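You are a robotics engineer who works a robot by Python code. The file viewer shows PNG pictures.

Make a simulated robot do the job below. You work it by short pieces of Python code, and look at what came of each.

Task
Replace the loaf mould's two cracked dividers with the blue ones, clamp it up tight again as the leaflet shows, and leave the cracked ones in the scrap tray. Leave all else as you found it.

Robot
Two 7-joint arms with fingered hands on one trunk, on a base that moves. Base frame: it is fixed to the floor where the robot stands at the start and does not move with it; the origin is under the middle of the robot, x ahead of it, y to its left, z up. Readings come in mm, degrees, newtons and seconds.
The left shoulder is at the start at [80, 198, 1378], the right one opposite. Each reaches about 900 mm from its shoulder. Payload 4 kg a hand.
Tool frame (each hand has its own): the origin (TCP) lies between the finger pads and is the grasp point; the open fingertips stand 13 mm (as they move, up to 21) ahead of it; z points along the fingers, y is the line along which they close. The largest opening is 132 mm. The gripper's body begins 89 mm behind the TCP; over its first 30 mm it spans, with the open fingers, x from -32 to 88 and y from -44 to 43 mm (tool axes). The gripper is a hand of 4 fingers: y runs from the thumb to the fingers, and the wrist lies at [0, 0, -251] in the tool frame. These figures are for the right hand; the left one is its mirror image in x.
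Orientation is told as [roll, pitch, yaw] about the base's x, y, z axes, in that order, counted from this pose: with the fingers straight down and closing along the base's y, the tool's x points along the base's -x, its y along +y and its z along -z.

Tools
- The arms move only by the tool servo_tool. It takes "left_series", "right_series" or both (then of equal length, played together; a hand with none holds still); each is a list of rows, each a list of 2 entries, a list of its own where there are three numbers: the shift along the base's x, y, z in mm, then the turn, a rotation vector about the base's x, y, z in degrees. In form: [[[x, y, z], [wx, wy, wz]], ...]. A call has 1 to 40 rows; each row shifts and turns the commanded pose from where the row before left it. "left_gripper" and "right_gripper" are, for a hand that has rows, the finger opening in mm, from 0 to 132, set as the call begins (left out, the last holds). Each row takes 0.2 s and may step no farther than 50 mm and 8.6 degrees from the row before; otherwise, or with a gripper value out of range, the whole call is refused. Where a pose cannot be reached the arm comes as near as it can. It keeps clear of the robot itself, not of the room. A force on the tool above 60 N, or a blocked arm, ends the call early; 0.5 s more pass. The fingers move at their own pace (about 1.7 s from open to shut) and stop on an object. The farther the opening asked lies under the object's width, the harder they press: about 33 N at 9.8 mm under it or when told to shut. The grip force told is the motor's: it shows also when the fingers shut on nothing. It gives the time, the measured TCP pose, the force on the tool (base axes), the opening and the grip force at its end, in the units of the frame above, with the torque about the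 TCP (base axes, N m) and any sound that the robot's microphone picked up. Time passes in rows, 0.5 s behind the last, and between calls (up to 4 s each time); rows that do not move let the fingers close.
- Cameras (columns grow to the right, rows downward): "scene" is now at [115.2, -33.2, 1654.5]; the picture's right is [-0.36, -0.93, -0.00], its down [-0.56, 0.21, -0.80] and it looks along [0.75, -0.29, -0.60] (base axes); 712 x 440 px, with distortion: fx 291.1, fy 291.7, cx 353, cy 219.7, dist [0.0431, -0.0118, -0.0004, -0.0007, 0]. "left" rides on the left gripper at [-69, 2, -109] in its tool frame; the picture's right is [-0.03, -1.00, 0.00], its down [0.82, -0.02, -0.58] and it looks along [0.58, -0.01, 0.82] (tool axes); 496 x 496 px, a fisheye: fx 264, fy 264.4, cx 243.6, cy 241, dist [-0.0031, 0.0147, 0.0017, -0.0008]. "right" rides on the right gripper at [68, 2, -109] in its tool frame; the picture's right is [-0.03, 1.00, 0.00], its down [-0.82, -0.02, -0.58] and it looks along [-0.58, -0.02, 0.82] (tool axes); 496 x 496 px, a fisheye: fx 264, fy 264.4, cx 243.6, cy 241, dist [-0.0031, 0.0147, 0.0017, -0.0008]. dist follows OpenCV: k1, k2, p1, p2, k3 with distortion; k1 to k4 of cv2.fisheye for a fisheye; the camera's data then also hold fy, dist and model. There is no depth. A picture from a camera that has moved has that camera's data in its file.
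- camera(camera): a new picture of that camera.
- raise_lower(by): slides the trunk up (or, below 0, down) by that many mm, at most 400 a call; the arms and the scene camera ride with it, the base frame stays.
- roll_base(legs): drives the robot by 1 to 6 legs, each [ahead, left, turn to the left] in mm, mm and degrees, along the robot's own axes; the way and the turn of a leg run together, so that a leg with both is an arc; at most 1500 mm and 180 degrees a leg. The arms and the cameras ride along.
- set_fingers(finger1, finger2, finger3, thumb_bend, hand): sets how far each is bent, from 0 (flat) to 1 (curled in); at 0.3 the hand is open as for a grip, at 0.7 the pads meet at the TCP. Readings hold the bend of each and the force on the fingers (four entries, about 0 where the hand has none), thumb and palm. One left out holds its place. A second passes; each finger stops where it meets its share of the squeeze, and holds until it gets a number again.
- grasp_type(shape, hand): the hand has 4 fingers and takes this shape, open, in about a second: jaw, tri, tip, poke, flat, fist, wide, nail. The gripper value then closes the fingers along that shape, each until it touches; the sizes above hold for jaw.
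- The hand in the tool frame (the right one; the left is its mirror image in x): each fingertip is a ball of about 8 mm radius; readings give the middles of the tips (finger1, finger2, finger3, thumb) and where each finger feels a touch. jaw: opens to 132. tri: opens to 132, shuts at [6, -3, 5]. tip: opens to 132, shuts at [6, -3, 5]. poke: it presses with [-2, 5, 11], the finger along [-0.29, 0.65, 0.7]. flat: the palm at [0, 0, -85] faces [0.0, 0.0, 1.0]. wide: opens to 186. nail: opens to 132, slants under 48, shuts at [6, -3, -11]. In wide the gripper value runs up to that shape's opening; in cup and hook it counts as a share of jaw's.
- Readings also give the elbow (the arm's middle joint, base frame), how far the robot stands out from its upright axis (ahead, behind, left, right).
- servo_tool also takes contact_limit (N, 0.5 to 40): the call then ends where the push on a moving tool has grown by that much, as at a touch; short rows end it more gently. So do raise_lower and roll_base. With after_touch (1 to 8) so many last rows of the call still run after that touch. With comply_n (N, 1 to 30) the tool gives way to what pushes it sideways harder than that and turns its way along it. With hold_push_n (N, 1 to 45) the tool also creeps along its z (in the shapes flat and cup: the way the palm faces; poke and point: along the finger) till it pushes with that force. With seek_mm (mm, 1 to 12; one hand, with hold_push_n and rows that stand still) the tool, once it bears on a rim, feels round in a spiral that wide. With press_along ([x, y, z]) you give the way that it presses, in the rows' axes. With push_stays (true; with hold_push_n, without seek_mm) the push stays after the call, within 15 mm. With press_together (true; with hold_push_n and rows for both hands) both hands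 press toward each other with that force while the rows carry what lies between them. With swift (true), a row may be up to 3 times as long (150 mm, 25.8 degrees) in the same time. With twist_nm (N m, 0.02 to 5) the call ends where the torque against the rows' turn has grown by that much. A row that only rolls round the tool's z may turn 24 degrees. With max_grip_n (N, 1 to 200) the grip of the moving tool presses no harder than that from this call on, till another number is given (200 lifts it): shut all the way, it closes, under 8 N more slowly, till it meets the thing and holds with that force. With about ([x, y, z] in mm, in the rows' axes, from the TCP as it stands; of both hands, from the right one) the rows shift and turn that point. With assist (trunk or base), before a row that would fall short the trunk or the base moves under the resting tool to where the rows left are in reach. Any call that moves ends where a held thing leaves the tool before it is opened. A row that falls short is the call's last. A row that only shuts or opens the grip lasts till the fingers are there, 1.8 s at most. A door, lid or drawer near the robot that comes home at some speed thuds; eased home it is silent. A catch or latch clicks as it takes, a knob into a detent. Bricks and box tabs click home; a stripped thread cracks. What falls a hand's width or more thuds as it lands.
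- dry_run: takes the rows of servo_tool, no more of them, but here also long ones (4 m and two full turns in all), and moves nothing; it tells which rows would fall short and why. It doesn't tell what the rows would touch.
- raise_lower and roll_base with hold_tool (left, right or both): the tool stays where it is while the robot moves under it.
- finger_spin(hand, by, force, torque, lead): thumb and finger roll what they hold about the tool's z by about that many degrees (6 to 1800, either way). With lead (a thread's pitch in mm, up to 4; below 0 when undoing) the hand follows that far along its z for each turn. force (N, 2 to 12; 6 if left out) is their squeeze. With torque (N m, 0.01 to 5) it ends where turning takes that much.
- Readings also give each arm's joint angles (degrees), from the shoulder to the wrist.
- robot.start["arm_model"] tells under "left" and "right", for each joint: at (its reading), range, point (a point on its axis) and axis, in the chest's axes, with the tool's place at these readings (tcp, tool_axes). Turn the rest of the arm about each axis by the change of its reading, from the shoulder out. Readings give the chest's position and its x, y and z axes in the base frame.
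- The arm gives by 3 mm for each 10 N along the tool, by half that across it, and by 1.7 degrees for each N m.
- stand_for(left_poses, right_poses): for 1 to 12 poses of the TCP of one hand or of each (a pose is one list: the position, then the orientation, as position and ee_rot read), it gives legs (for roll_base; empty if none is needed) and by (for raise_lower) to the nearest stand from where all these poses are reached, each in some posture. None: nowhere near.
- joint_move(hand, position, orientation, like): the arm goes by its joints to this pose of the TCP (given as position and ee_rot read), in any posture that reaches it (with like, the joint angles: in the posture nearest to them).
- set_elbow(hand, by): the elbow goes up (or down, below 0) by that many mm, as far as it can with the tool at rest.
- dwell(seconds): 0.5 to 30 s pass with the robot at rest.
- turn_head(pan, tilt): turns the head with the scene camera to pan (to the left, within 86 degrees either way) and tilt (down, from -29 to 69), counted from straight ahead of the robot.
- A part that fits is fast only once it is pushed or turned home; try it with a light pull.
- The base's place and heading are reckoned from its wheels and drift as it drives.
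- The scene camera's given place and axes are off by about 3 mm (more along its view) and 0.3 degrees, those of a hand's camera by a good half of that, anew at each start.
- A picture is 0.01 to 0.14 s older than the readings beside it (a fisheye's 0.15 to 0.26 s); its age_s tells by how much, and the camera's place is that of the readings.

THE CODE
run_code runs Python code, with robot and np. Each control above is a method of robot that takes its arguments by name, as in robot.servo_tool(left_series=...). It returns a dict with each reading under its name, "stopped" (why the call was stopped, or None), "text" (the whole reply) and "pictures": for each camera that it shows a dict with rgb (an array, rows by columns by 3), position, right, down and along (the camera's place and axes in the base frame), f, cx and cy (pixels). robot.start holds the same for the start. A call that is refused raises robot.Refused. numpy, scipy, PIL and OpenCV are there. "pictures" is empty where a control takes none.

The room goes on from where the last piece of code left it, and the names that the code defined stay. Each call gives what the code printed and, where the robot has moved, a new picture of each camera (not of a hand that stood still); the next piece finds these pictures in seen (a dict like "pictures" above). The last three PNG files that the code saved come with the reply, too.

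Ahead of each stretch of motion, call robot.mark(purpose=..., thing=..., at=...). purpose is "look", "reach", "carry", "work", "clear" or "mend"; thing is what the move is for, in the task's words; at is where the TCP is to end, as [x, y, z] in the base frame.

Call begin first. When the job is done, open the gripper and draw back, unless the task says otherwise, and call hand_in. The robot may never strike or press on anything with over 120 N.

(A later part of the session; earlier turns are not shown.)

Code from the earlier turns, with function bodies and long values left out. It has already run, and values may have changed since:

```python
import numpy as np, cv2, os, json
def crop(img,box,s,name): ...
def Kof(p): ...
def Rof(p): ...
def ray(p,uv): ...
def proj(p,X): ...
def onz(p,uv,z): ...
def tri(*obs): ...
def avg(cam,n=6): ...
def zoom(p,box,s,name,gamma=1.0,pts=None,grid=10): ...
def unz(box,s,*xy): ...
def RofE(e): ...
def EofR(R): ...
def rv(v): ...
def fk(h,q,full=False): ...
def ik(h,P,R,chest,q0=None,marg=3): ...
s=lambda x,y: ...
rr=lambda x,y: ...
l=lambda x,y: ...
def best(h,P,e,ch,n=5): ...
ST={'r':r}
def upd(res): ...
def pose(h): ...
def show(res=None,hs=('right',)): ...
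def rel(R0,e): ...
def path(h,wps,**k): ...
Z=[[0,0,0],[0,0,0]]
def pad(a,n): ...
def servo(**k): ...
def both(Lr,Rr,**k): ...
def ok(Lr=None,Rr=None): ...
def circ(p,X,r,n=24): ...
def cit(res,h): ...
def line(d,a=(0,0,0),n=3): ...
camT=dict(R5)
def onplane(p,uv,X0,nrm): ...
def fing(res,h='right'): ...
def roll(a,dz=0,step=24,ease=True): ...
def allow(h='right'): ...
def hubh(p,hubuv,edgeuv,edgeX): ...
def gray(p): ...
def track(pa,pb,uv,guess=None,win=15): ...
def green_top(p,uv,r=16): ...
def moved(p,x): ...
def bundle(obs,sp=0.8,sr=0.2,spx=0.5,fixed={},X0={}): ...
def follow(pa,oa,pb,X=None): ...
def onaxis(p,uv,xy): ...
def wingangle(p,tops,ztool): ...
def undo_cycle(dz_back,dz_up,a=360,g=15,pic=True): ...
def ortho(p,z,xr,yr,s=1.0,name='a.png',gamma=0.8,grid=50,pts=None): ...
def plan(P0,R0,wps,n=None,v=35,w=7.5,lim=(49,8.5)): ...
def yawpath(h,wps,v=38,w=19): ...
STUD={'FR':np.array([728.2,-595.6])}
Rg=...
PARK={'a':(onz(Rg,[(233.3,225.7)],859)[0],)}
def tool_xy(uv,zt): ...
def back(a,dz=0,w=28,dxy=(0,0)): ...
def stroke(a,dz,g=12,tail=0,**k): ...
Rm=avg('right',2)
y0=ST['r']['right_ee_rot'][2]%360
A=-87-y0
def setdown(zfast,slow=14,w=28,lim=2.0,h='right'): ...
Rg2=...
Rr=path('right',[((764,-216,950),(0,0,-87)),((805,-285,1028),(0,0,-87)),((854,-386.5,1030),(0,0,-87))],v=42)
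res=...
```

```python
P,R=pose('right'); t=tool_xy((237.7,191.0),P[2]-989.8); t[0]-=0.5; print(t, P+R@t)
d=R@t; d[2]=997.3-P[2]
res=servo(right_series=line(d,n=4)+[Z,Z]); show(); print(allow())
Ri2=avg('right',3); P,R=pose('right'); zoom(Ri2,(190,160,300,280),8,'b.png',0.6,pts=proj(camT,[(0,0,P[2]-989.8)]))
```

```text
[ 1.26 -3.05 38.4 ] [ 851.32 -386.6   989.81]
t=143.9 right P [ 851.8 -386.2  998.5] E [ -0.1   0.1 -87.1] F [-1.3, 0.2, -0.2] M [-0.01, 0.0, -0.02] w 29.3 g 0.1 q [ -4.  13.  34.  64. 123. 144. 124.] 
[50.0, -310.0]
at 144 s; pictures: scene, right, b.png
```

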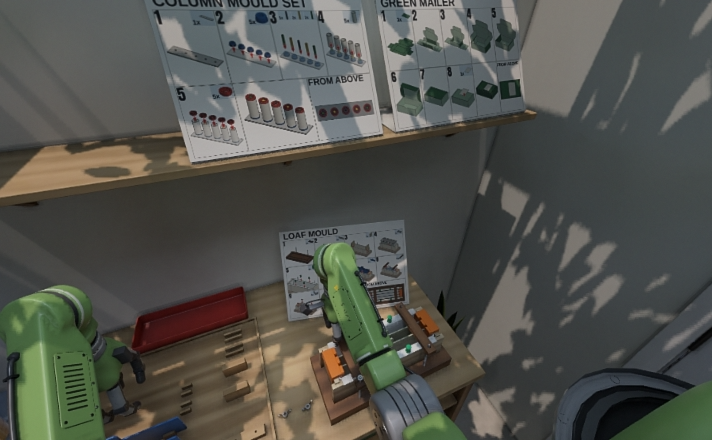

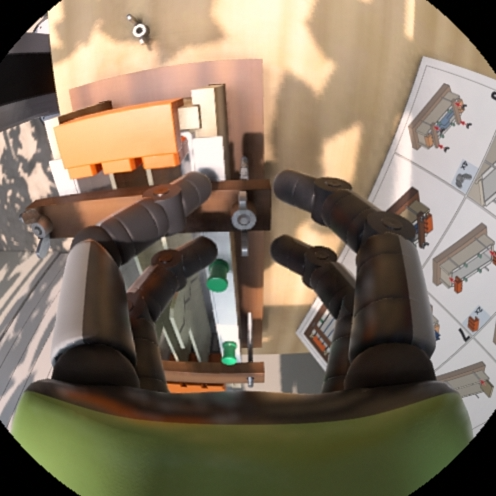

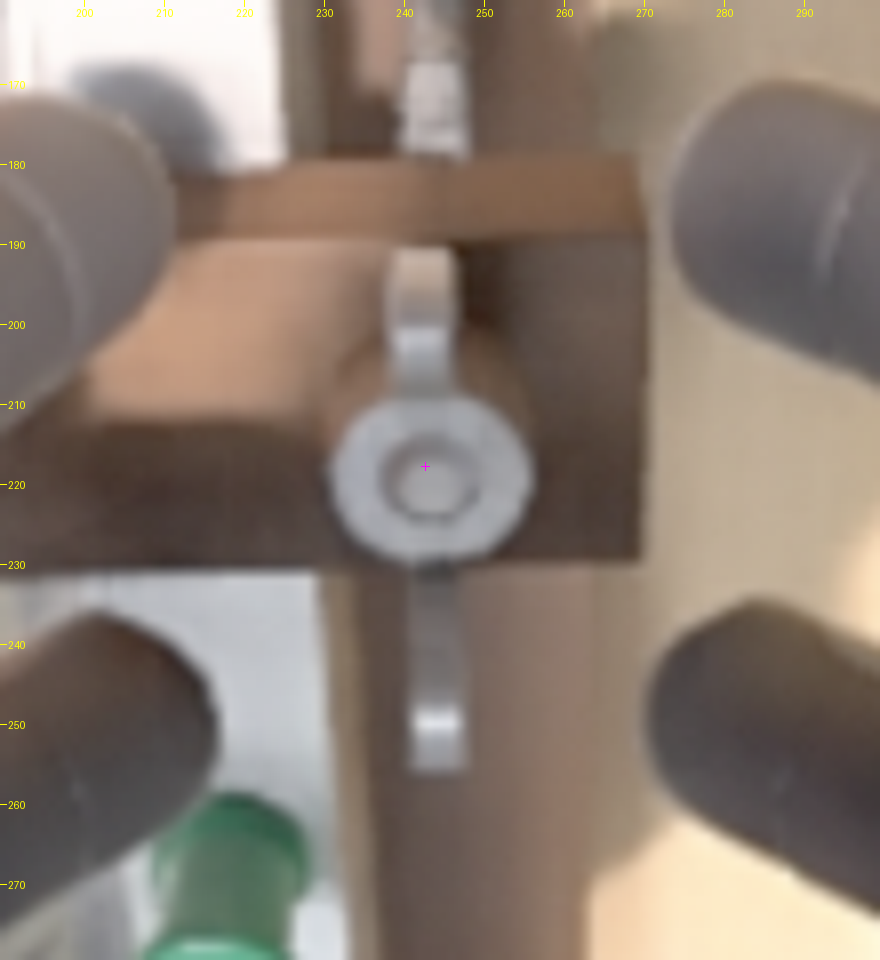

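```python
robot.mark(purpose="work", thing="back left wing nut", at=[852,-386.5,1001])
def good(res,h='right'): return (not res['stopped']) and max(res[h+'_finger forces'])>4 and np.linalg.norm(res[h+'_ft_force'])<15
res=stroke(308,0.2); print(allow()); pics=[]
for i in range(3):
    if not good(res): print('check'); break
    back(-360); pics.append(avg('right',1))
    res=stroke(360,0.8)
Rl=avg('right',2)
zoom(pics[-1],(190,160,300,280),8,'a.png',0.6,pts=proj(camT,[(0,0,7.5)]))
zoom(Rl,(190,160,300,280),8,'b.png',0.6,pts=proj(camT,[(0,0,7.5)]))
```

```text
t=149.0 right P [ 855.2 -385.4  998.2] E [   0.2    0.  -139. ] F [5.6, -1.5, -0.7] M [-0.06, 0.0, -0.03] w 0.1 g 12.8 q [  -4.    1.   74.   20.  140.  117. -166.] 
 tips [[17.4, 4.5, 4.1], [-18.2, 7.6, 3.6], [-17.7, -7.2, 3.4], [20.4, -3.5, 2.8]] ff [12.8, 11.4, 10.3, 0.1, 0.0, 0.0] touch [[16.4, -0.3, 2.9], [-19.0, 1.3, 4.0], [-18.2, -1.8, 3.8], None]
[360.0, -10.0]
t=154.7 right P [ 851.9 -386.7 1000.3] E [  -0.2    0.  -139. ] F [-0.1, 0.5, 1.0] M [-0.02, -0.02, 0.01] w 28.4 g 0.0 q [ -4.  18.  21.  73. 120. 148. 173.] 
t=160.0 right P [ 853.2 -386.6  998.1] E [  -0.1    0.  -138.8] F [5.9, 0.8, -0.7] M [-0.02, 0.03, 0.01] w 0.1 g 12.1 q [  -4.    2.   69.   27.  138.  121. -169.] 
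 tips [[17.6, 6.1, 4.0], [-18.7, 7.7, 5.1], [-18.4, -6.6, 5.1], [19.8, -2.2, 2.7]] ff [0.1, 11.6, 11.0, 0.0, 0.1, 0.1] touch [None, [-18.4, 1.5, 5.4], [-18.1, -2.2, 5.2], None]
t=164.9 right P [ 852.1 -386.4 1001.3] E [  -0.3   -0.1 -139.2] F [0.0, 0.5, -0.8] M [0.01, -0.01, -0.01] w 28.8 g 0.0 q [ -4.  22.  14.  78. 117. 151. 170.] 
t=170.8 right P [ 854.  -386.1 1000.3] E [  -0.1    0.2 -138.6] F [4.0, 0.2, -1.1] M [-0.06, 0.03, -0.01] w 0.0 g 11.9 q [  -4.    2.   70.   27.  138.  121. -169.] 
 tips [[18.0, 5.3, 3.2], [-18.3, 6.9, 4.6], [-18.2, -6.6, 4.1], [19.0, -4.1, 4.0]] ff [11.1, 11.0, 10.5, 0.0, 10.1, 0.1] touch [[16.3, 0.4, 2.3], [-18.1, 1.4, 4.4], [-18.3, -1.9, 4.0], [15.7, -1.0, 3.2]]
t=175.7 right P [ 851.8 -387.7 1002.4] E [   0.1    0.  -139.4] F [0.1, 0.7, -0.1] M [-0.04, 0.01, -0.02] w 29.0 g 0.0 q [ -4.  22.  14.  79. 117. 151. 170.] 
t=181.2 right P [ 852.3 -386.8 1001.5] E [   0.     0.1 -138.8] F [3.1, -0.4, -1.6] M [-0.04, 0.08, -0.05] w 0.0 g 11.9 q [  -4.    2.   70.   27.  138.  122. -169.] 
 tips [[17.3, 6.1, 4.6], [-17.6, 7.8, 5.1], [-18.0, -6.7, 4.8], [18.7, -5.0, 3.7]] ff [9.4, 12.4, 12.3, 0.0, 7.3, 0.0] touch [[15.2, 2.3, 3.4], [-17.9, 2.9, 4.4], [-17.9, -1.1, 5.5], [14.5, -1.1, 3.3]]
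at 181 s; pictures: scene, right, left, a.png, b.png
```

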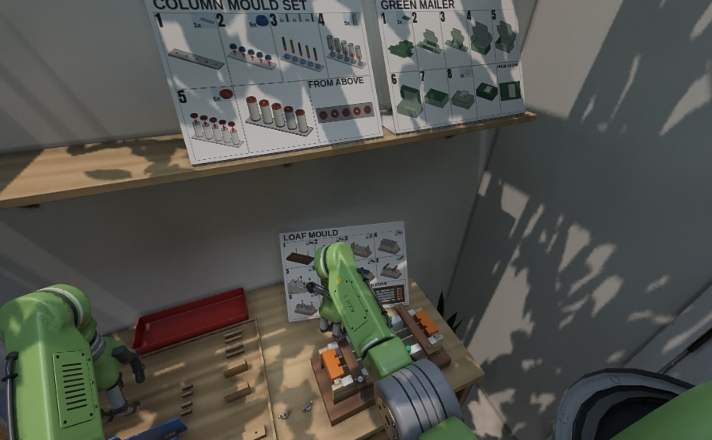

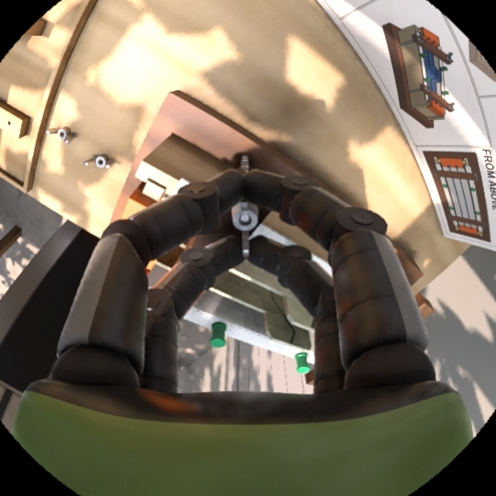

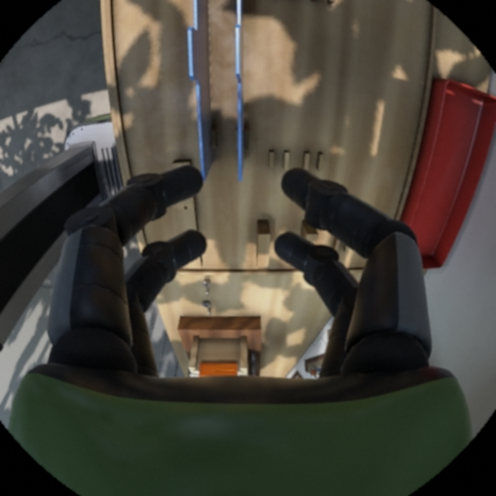

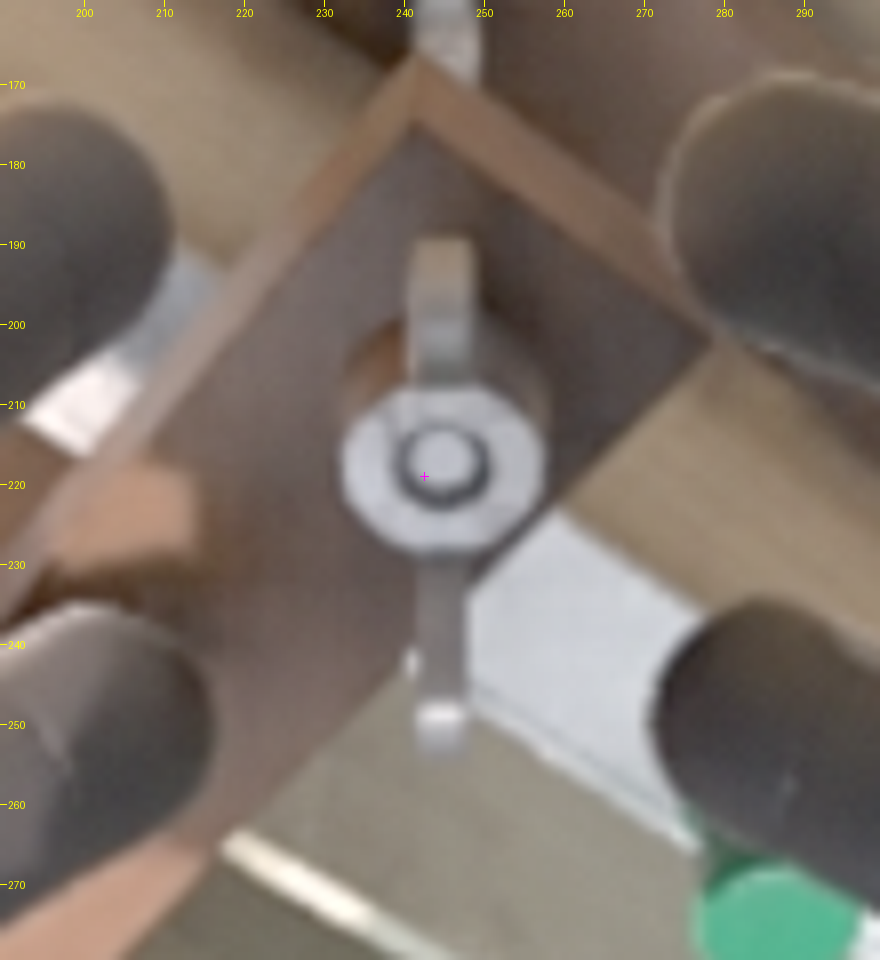

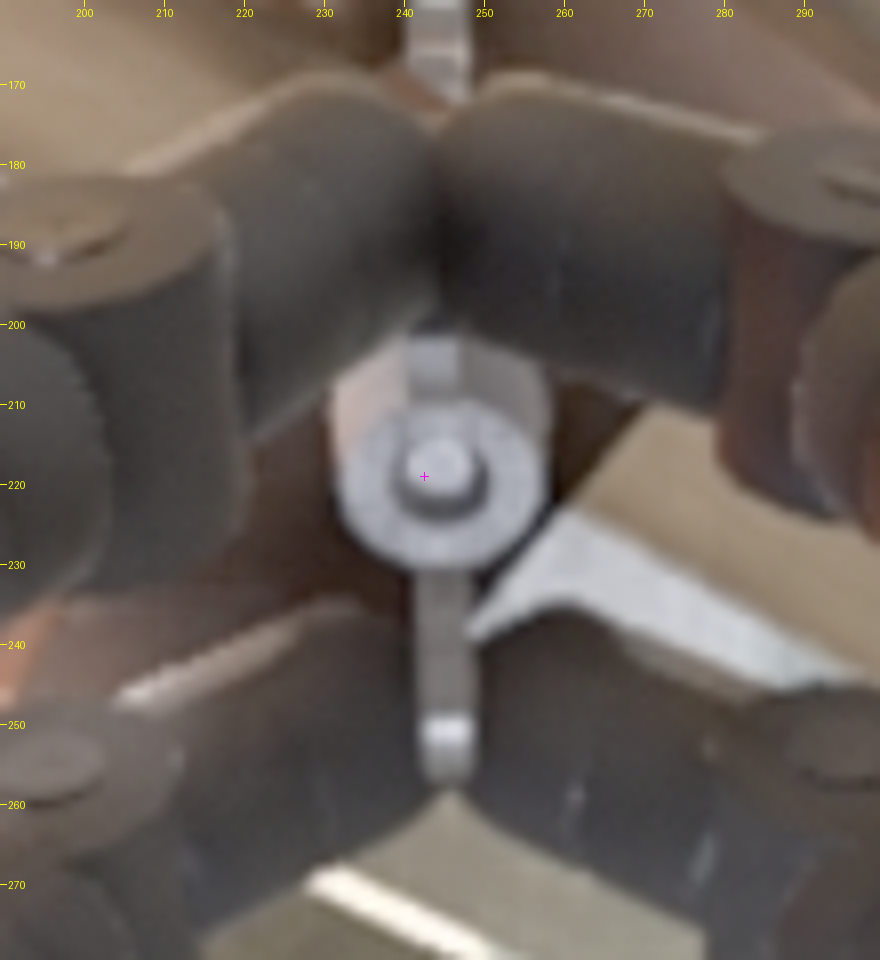

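```python
back(-180,dz=-1.0)
res=stroke(80,2.0,g=12,tail=2)
Rl=avg('right',2); zoom(Rl,(190,160,300,280),8,'b.png',0.6,pts=proj(camT,[(0,0,7.5)]))
```

```text
t=184.7 right P [ 852.2 -385.8 1003.5] E [-0.2  0.3 40.8] F [-0.3, 0.8, 0.6] M [0.01, -0.01, -0.01] w 27.1 g 0.1 q [ -4.   9.  44.  55. 127. 139.   0.] 
t=188.0 right P [ 850.4 -387.4 1005.8] E [ -0.1   0.2 121.3] F [-3.7, 1.6, 0.3] M [-0.01, 0.02, -0.01] w 0.0 g 12.0 q [ -4.   4.  58.  42. 132. 131. -75.] 
 tips [[18.0, 6.5, 5.8], [-18.8, 2.9, 4.2], [-17.5, -5.9, 4.0], [18.9, -6.9, 5.0]] ff [12.3, 11.6, 10.8, 0.0, 11.4, 0.0] touch [[19.1, 1.2, 4.7], [-15.1, -0.3, 3.4], [-15.2, -1.7, 3.0], [18.9, -2.2, 5.5]]
   mean [-2.4, 0.97, 0.15]
at 188 s; pictures: scene, right, b.png
```

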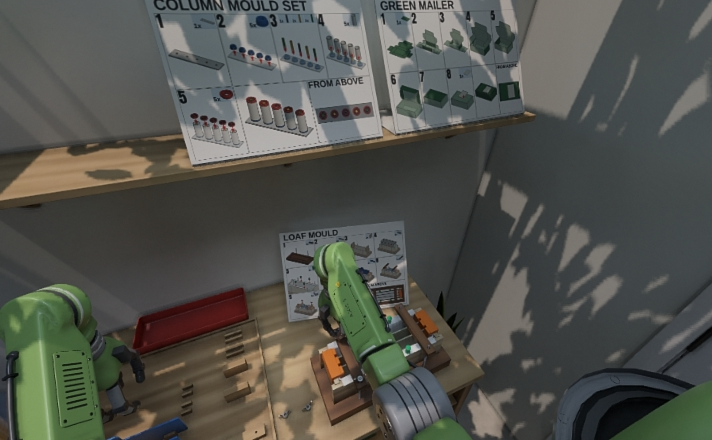

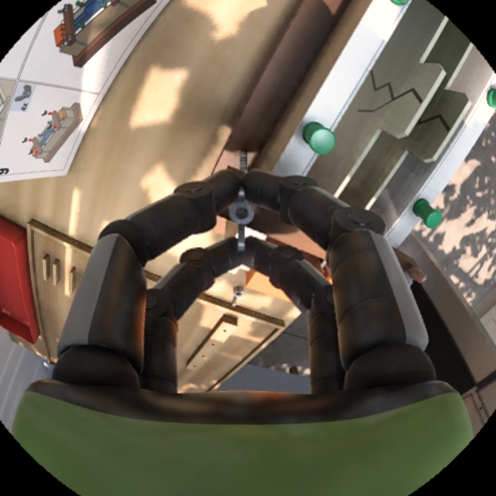

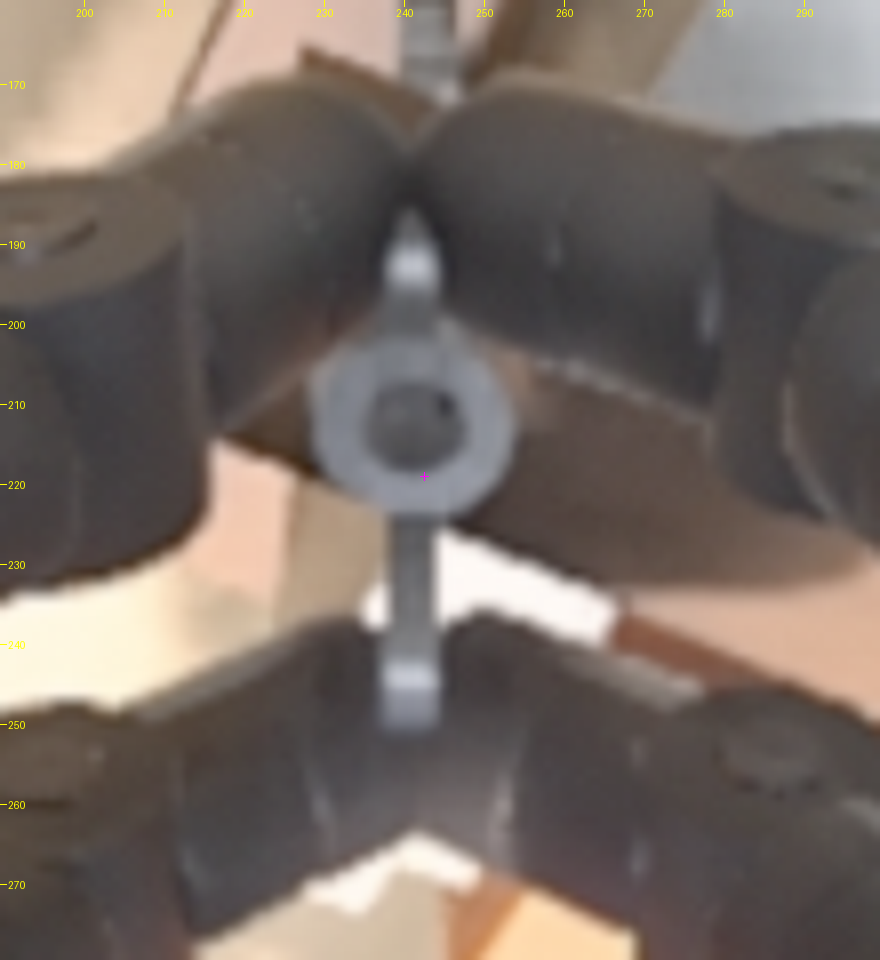

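```python
STUD['BL']=np.array([852.0,-386.5])
robot.mark(purpose="carry", thing="back left wing nut", at=[697,-262,867])
res=servo(right_series=[[[0.3,0,4],[0,0,0]]]*3,contact_limit=6); show(); fing(res)
Rm=avg('right',2); zoom(Rm,(190,160,300,280),8,'a.png',0.6,pts=proj(camT,[(0,0,7.5)]))
P,R=pose('right'); y0=ST['r']['right_ee_rot'][2]%360; A=-87-y0; print(A)
Rr=yawpath('right',[((815,-335,1032),0.3*A),((745,-268,1005),0.62*A),((703,-260,945),0.85*A),((697,-262,882),A)])
if not res['stopped'] and P[2]>1012 and ok(Rr=Rr):
    res=servo(right_series=Rr,swift=True); show(); fing(res)
    Rf=avg('right',2); zoom(Rf,(190,150,300,280),8,'b.png',0.6)
```

```text
t=189.0 right P [ 852.2 -387.3 1016.6] E [ -0.2   0.3 121.2] F [0.8, 0.6, -0.3] M [-0.02, -0.01, -0.01] w 0.0 g 8.1 q [ -4.   4.  60.  42. 131. 133. -76.] 
 tips [[18.0, 6.5, 5.8], [-18.8, 2.9, 4.2], [-17.5, -5.9, 4.0], [19.5, -7.7, 5.3]] ff [8.7, 5.9, 6.3, 0.1, 8.8, 0.1] touch [[19.1, 0.7, 5.2], [-13.6, 0.0, 3.0], [-14.0, -2.1, 1.8], [19.3, -3.0, 5.0]]
-208.2
t=192.1 right P [ 696.9 -260.   881.2] E [ -0.3   0.2 -87.2] F [0.1, 0.5, 0.6] M [-0.04, 0.0, 0.0] w 0.0 g 11.9 q [-26.  -1.  10.  93. 135. 128. 157.] 
 tips [[18.0, 6.5, 5.8], [-18.1, 1.8, 4.0], [-17.8, -5.4, 3.6], [18.9, -6.5, 5.0]] ff [12.3, 0.0, 0.0, 0.1, 12.1, 0.0] touch [[18.7, 0.4, 5.3], None, None, [19.0, -1.4, 5.0]]
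at 192 s; pictures: scene, right, a.png, b.png
```

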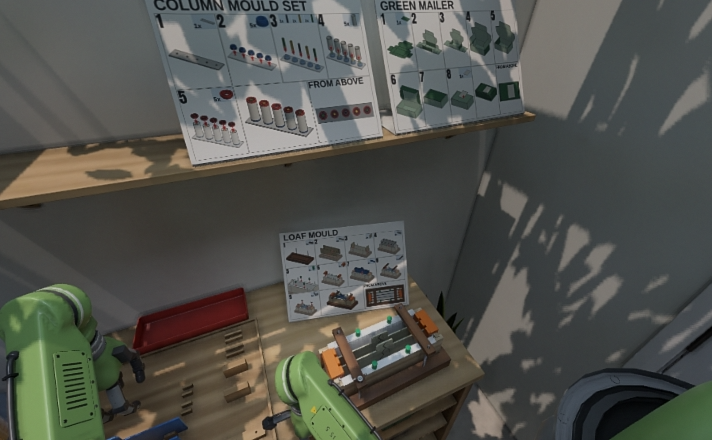

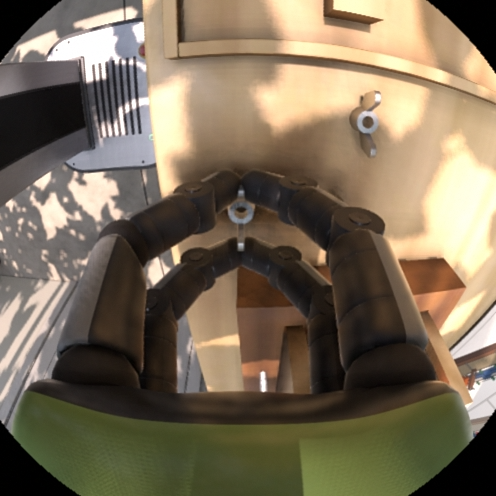

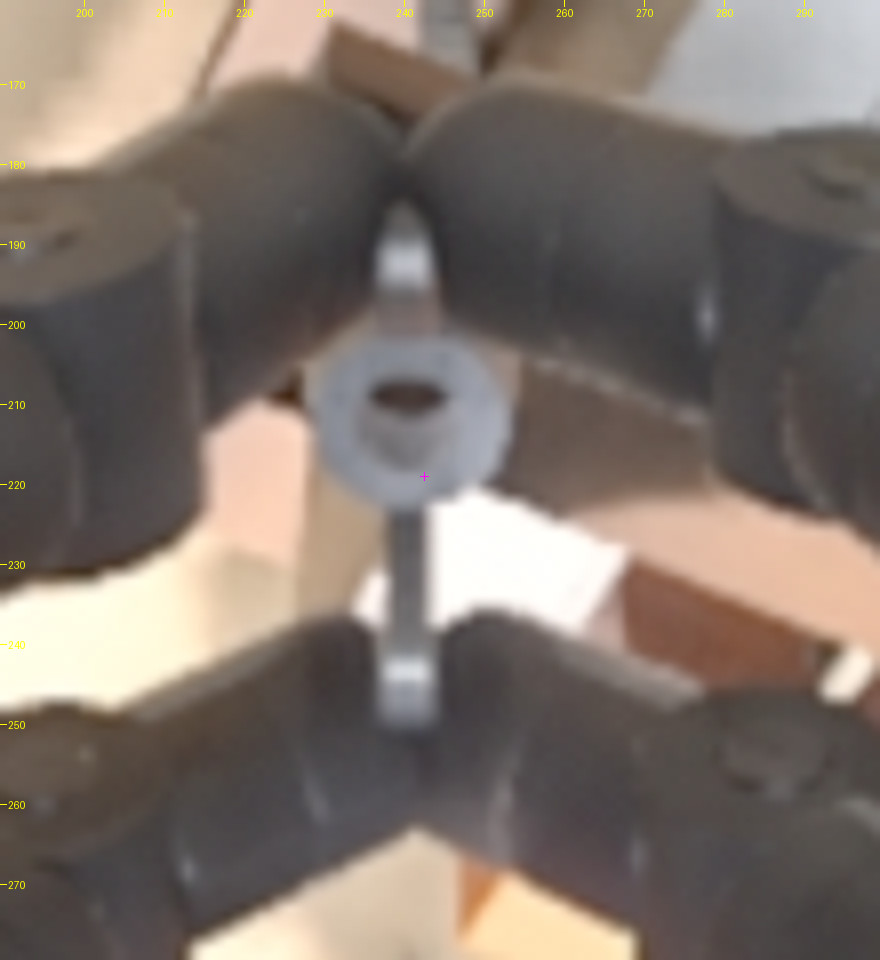

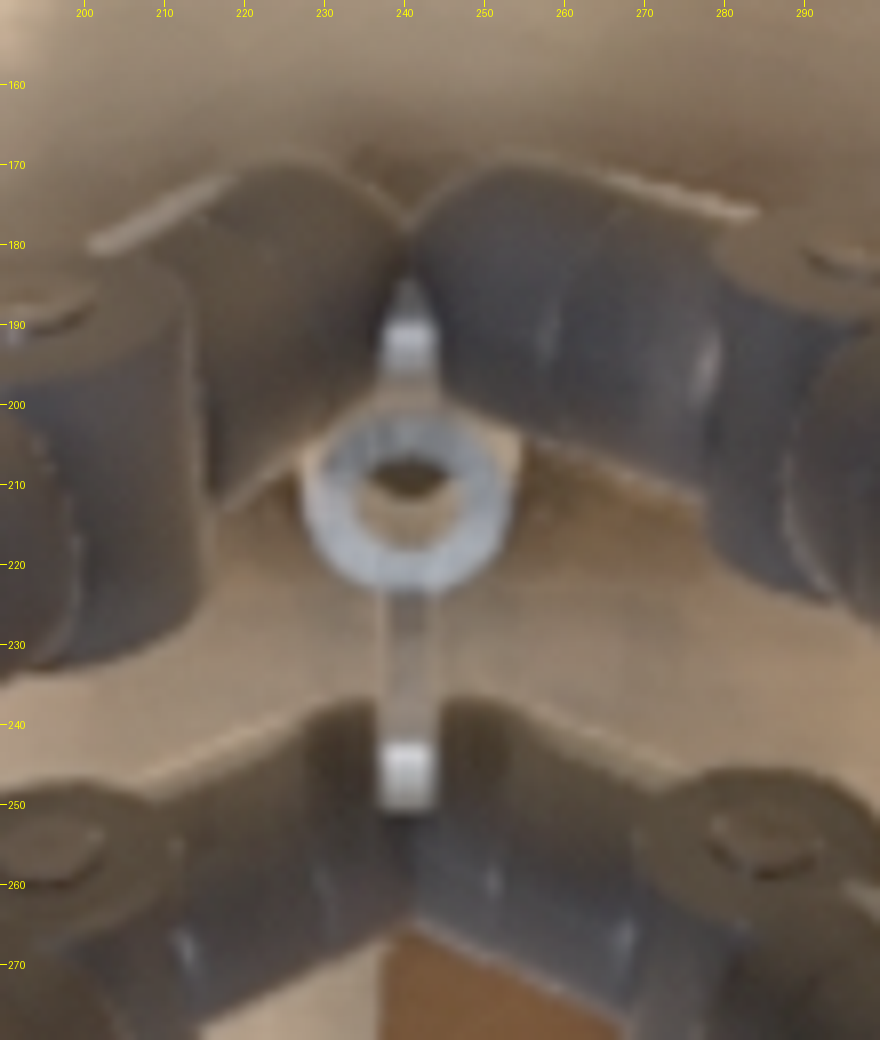

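```python
res=setdown(871,12)
if res['stopped']:
    robot.mark(purpose="clear", thing="back left wing nut", at=[697,-261,900])
    res=servo(right_series=[Z,Z],right_gripper=28); show()
    Rg3=avg('right',3); zoom(Rg3,(190,150,300,280),8,'a.png',0.6)
    robot.mark(purpose="reach", thing="front left wing nut", at=[715.5,-396,997])
    Rr=path('right',[((699,-263,950),(0,0,-87)),((706,-305,1020),(0,0,-87)),((715.5,-396,1024),(0,0,-87))],v=40)
    if ok(Rr=Rr):
        res=servo(right_series=Rr+[Z,Z]); show()
        Rh3=avg('right',3); zoom(Rh3,(190,150,300,280),8,'b.png',0.6,pts=proj(camT,[(0,0,pose('right')[0][2]-989.8)]))
```

```text
t=194.0 right P [ 696.3 -260.6  869.4] E [ -0.3   0.2 -87.1] F [0.5, 0.4, -1.0] M [-0.01, -0.02, 0.03] w 0.0 g 11.8 q [-26.  -0.   8.  92. 137. 124. 159.] STOP:stopped in row 7 (right hand): the force on the tool changed by as much as was asked; the commanded pose now lies on the row's line, as far along as the tool got
 tips [[18.0, 6.5, 5.8], [-18.1, 1.8, 4.0], [-17.5, -5.1, 3.0], [18.9, -6.5, 5.0]] ff [12.5, 0.0, 0.0, 0.0, 12.6, 0.0] touch [[18.8, 0.8, 5.1], None, None, [18.8, -2.4, 5.3]]
t=195.6 right P [ 697.  -261.3  868.7] E [ -0.3   0.2 -87.1] F [0.4, -0.7, -0.1] M [-0.01, -0.01, -0.01] w 28.0 g 0.0 q [-26.  -0.   8.  92. 137. 125. 159.] 
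t=198.7 right P [ 716.5 -395.9 1024.1] E [  0.1  -0.1 -87. ] F [0.4, -0.5, -0.3] M [0.02, 0.03, 0.0] w 28.4 g 0.0 q [ -4. -29.  70.  74. 116. 152. 118.]
at 199 s; pictures: scene, right, a.png, b.png
```

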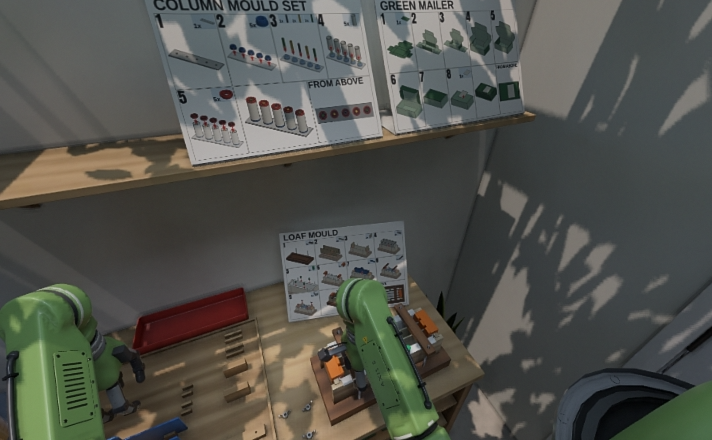

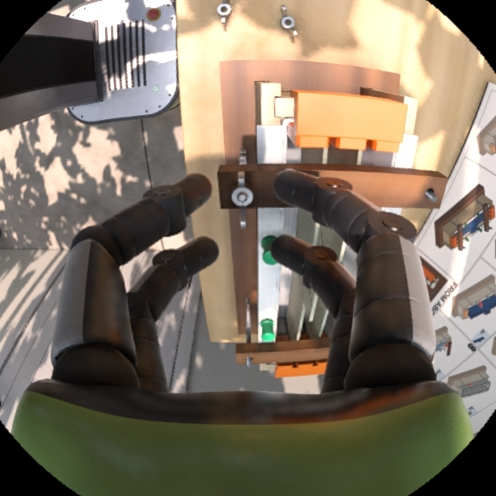

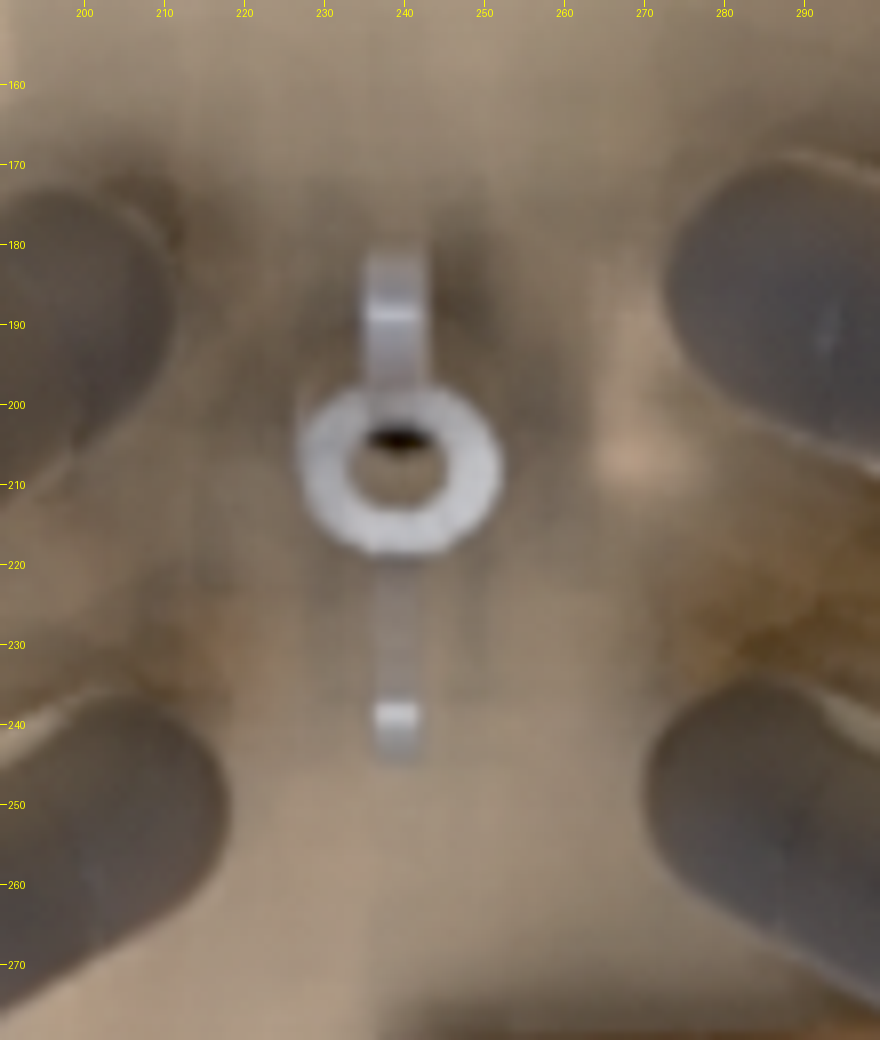

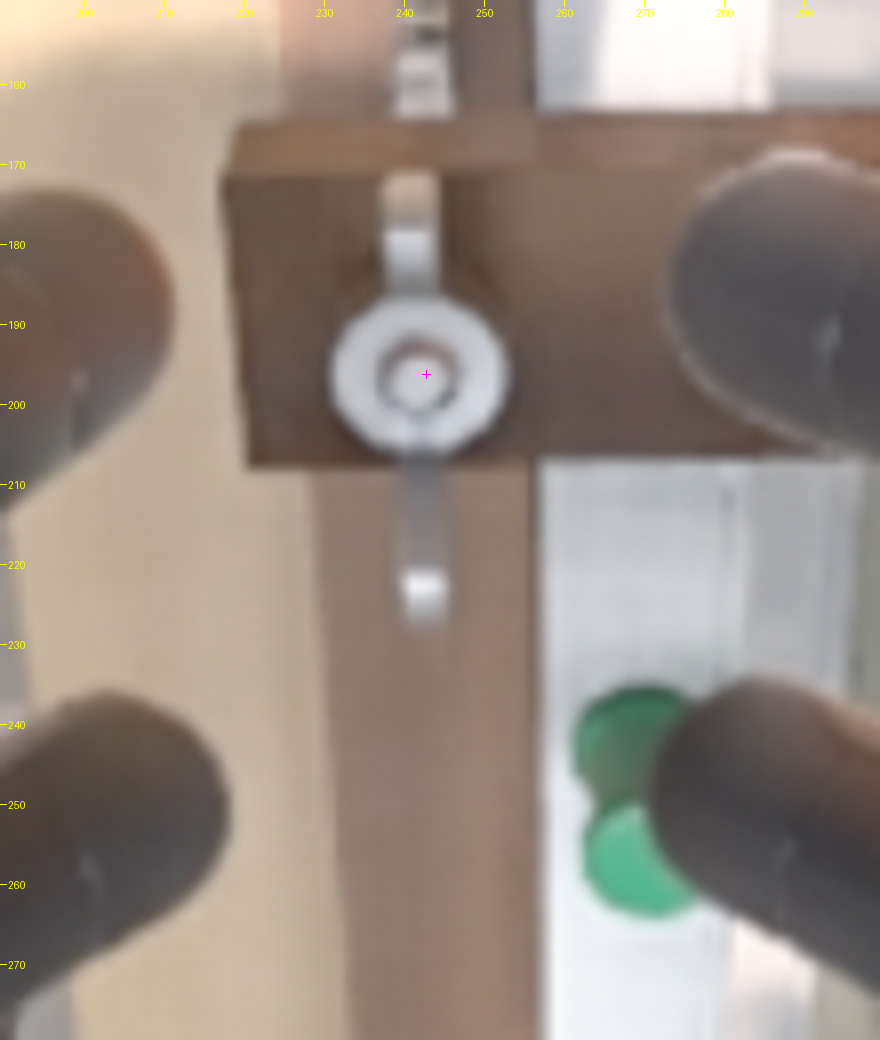

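```python
PARK['c']=(onz(Rg3,[(239.5,208)],860)[0],)
P,R=pose('right'); t=tool_xy((242.0,196.3),P[2]-989.8); t[0]-=0.4; print(t, P+R@t)
d=R@t; d[2]=997.3-P[2]
res=servo(right_series=line(d,n=4)+[Z,Z]); show(); print(allow())
Ri3=avg('right',3); P,R=pose('right'); zoom(Ri3,(190,160,300,280),8,'b.png',0.6,pts=proj(camT,[(0,0,P[2]-989.8)]))
print(robot.dry_run(right_series=roll(300))['text'][:300])
```

```text
[-0.35 -0.46 34.3 ] [ 716.13 -396.33  989.8 ]
t=200.0 right P [ 716.1 -397.   998.3] E [  0.1  -0.1 -87. ] F [-0.1, 0.7, -0.3] M [0.01, -0.02, 0.01] w 28.4 g 0.0 q [ -4. -27.  62.  77. 121. 147. 122.] 
[60.0, -310.0]
every row is in reach
right fingertips at the last pose, as now bent (base frame): [[743.0, -405.0, 993.0], [712.0, -424.0, 993.0], [689.0, -388.0, 993.0], [719.0, -368.0, 993.0]]
at 200 s; pictures: scene, right, b.png
```

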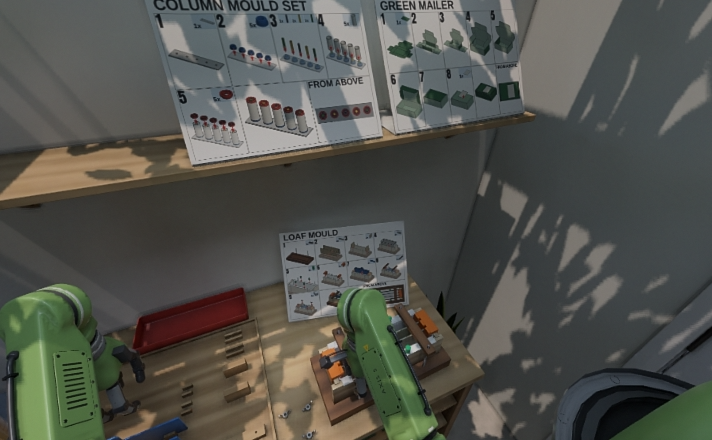

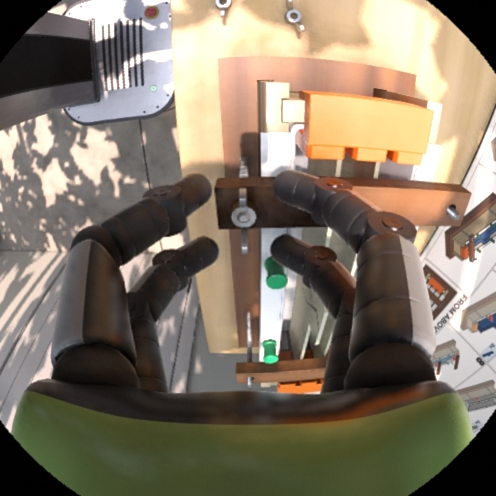

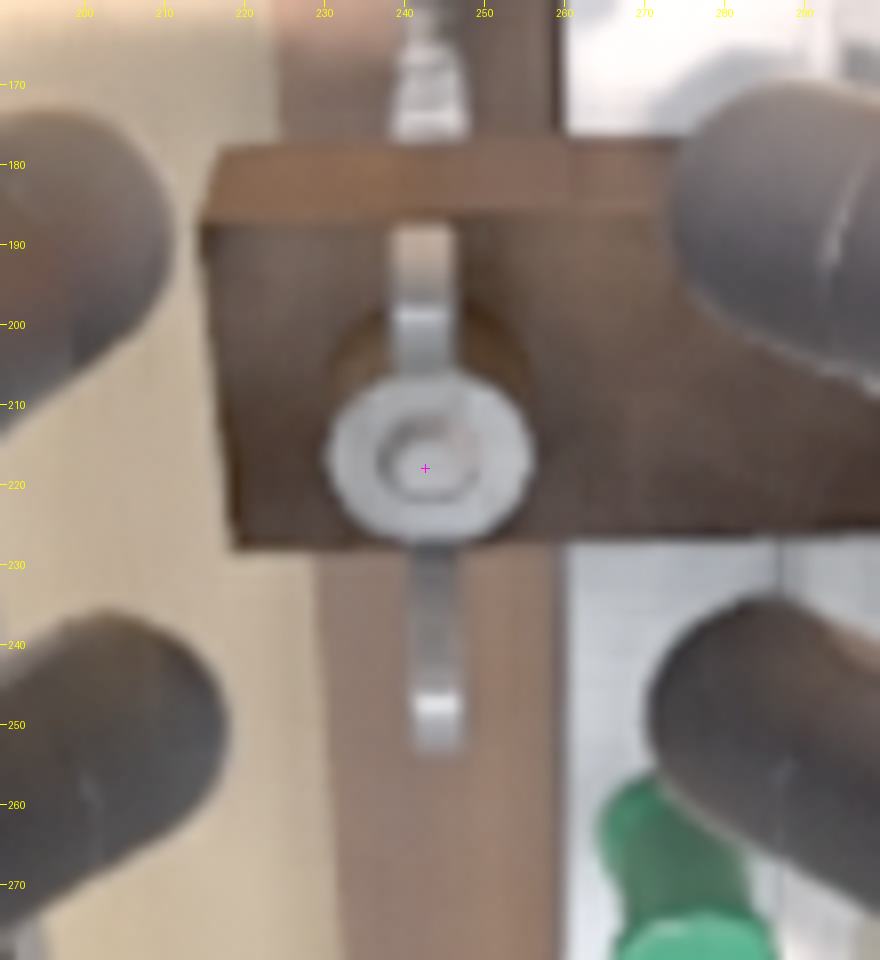

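```python
robot.mark(purpose="work", thing="front left wing nut", at=[716,-396.3,1001])
res=stroke(303,0.0); print(allow()); pics=[]
for i in range(3):
    if not good(res) or not ok(Rr=roll(-360)): print('check'); break
    back(-360); pics.append(avg('right',1))
    if not ok(Rr=roll(360,0.7)): break
    res=stroke(360,0.7)
Rl=avg('right',2)
zoom(Rl,(190,160,300,280),8,'b.png',0.6,pts=proj(camT,[(0,0,7.5)]))
```

```text
t=205.1 right P [ 716.1 -395.3  999.9] E [   0.3   -0.3 -144. ] F [2.7, -0.1, -0.2] M [0.01, 0.04, -0.01] w 0.0 g 12.0 q [  -4.  -41.   91.   53.  132.  130. -169.] 
 tips [[18.0, 7.4, 3.9], [-18.0, 6.0, 5.2], [-17.1, -7.9, 4.6], [19.5, -5.7, 4.4]] ff [11.4, 12.0, 12.1, 0.0, 8.8, 0.0] touch [[15.8, 2.9, 4.2], [-17.9, 1.1, 5.1], [-18.0, -1.9, 4.8], [15.8, -1.4, 4.4]]
[360.0, 0.0]
t=210.0 right P [ 715.6 -396.2  998.9] E [  -0.1    0.  -144.2] F [0.6, -0.1, 0.1] M [0.04, -0.01, -0.01] w 27.4 g 0.1 q [ -4. -20.  51.  87. 108. 162. 166.] 
t=215.3 right P [ 713.8 -397.1  998. ] E [   0.2    0.  -143.8] F [-3.1, -0.3, -0.2] M [0.07, -0.06, -0.07] w 0.2 g 11.9 q [  -4.  -41.   90.   55.  132.  132. -170.] 
 tips [[17.8, 8.5, 5.3], [-17.3, 5.1, 3.7], [-18.4, -4.4, 4.4], [19.3, -3.9, 4.6]] ff [14.1, 8.4, 14.0, 0.1, 12.7, 0.1] touch [[17.1, 4.3, 5.2], [-15.1, 1.4, 2.9], [-15.6, -1.6, 5.4], [18.1, 1.3, 4.8]]
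t=220.2 right P [ 714.4 -395.6  996.8] E [   0.1   -0.4 -144.4] F [-0.7, -0.5, 0.7] M [0.03, 0.0, 0.01] w 27.5 g 0.1 q [ -4. -22.  54.  84. 109. 160. 168.] 
t=225.5 right P [ 715.4 -397.3  997.6] E [   0.1   -0.2 -143.9] F [4.3, 0.9, 0.4] M [0.01, -0.02, -0.07] w 0.0 g 12.4 q [  -4.  -40.   90.   55.  131.  132. -170.] 
 tips [[18.3, 7.5, 6.0], [-17.6, 3.7, 3.9], [-18.0, -9.4, 5.4], [18.8, -2.8, 4.1]] ff [15.4, 10.4, 13.6, 0.1, 7.3, 0.0] touch [[13.9, 4.5, 5.6], [-16.7, -1.4, 4.0], [-16.2, -4.2, 3.6], [14.8, 0.2, 3.1]]
t=230.4 right P [ 716.  -395.5  998.1] E [   0.4   -0.2 -144.3] F [-0.1, 0.4, -0.5] M [-0.03, 0.0, 0.01] w 28.7 g 0.1 q [ -4. -23.  57.  83. 110. 159. 168.] 
t=235.9 right P [ 715.9 -395.5  997.7] E [   0.1   -0.2 -144. ] F [-0.7, -0.6, 0.3] M [0.01, -0.01, -0.08] w 0.0 g 8.1 q [  -4.  -39.   87.   58.  130.  134. -172.] 
 tips [[17.9, 9.2, 5.4], [-17.8, 4.2, 2.9], [-17.8, -8.1, 5.1], [18.5, -3.2, 3.5]] ff [13.4, 7.3, 14.0, 0.0, 8.6, 0.1] touch [[14.9, 4.0, 3.5], [-15.9, -1.7, 2.5], [-15.2, -4.4, 4.3], [16.3, 2.0, 3.2]]
at 236 s; pictures: scene, right, b.png
```

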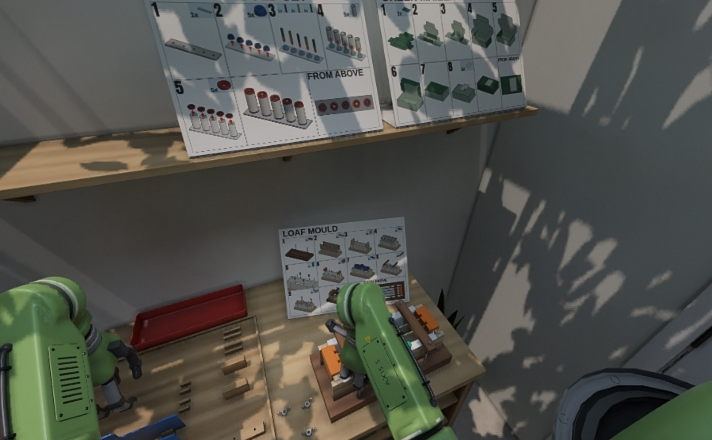

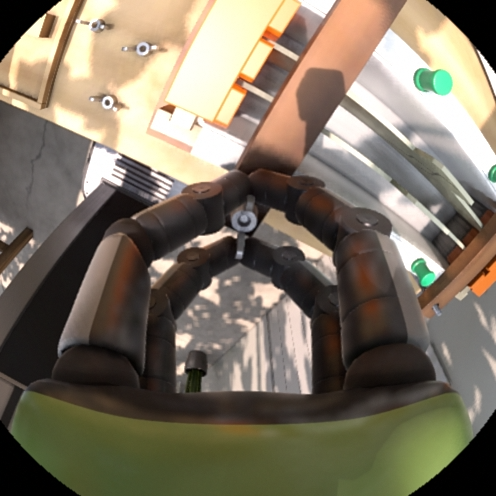

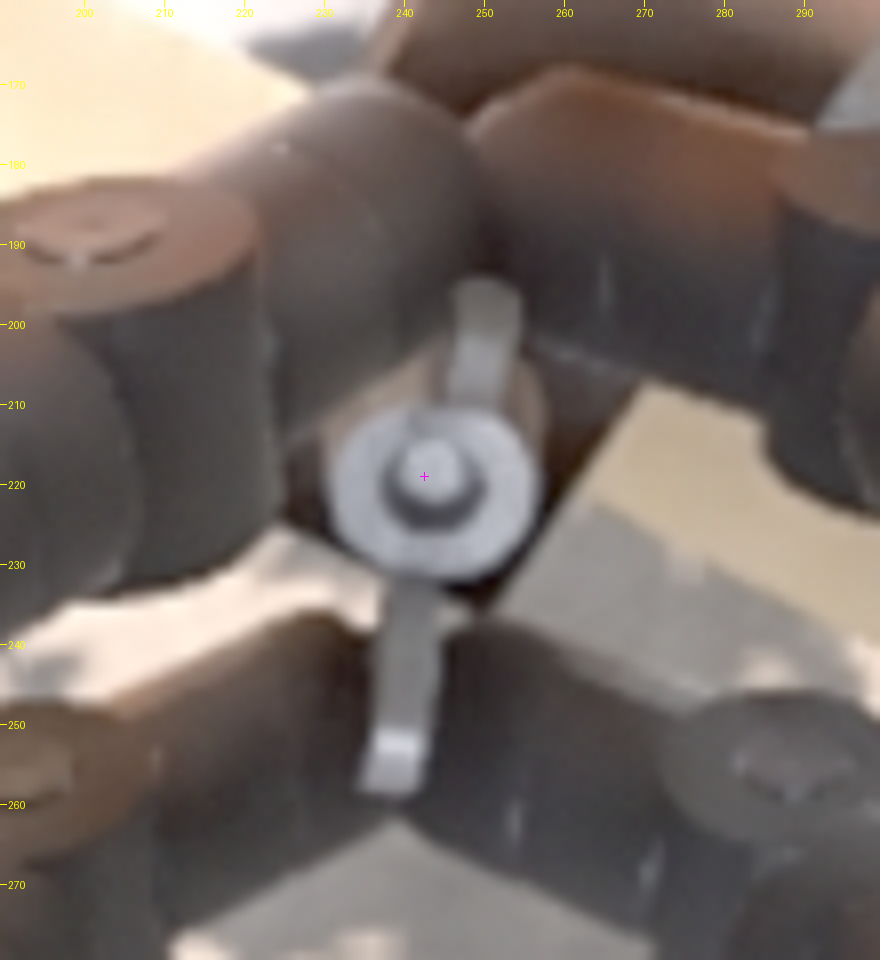

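```python
back(-190,dz=2.0)
res=stroke(100,2.0,g=12,tail=2)
Rl=avg('right',2); zoom(Rl,(190,160,300,280),8,'b.png',0.6,pts=proj(camT,[(0,0,7.5)]))
print(res['chest position'],res['left_position'])
```

```text
t=239.4 right P [ 714.3 -396.  1000.6] E [ 0.  -0.1 25.8] F [0.4, 0.3, -0.7] M [0.0, 0.01, 0.01] w 28.8 g 0.1 q [ -4. -27.  65.  77. 118. 151.   6.] 
t=242.9 right P [ 715.7 -396.  1000.8] E [  0.5   0.  126. ] F [0.7, -0.5, 0.2] M [-0.03, 0.02, 0.0] w 0.1 g 11.6 q [ -4. -36.  83.  61. 128. 138. -84.] 
 tips [[18.5, 6.1, 4.8], [-17.5, 7.3, 3.3], [-18.1, -6.5, 4.4], [19.3, -4.8, 4.9]] ff [12.3, 11.6, 12.1, 0.0, 11.0, 0.0] touch [[14.2, 1.5, 3.4], [-16.9, 2.0, 4.3], [-16.0, -2.3, 3.6], [15.1, -0.2, 4.0]]
   mean [1.45, -1.56, -0.01]
[289.7, -222.4, 1421.3] [818.9, 60.7, 1084.9]
at 243 s; pictures: scene, right, b.png
```

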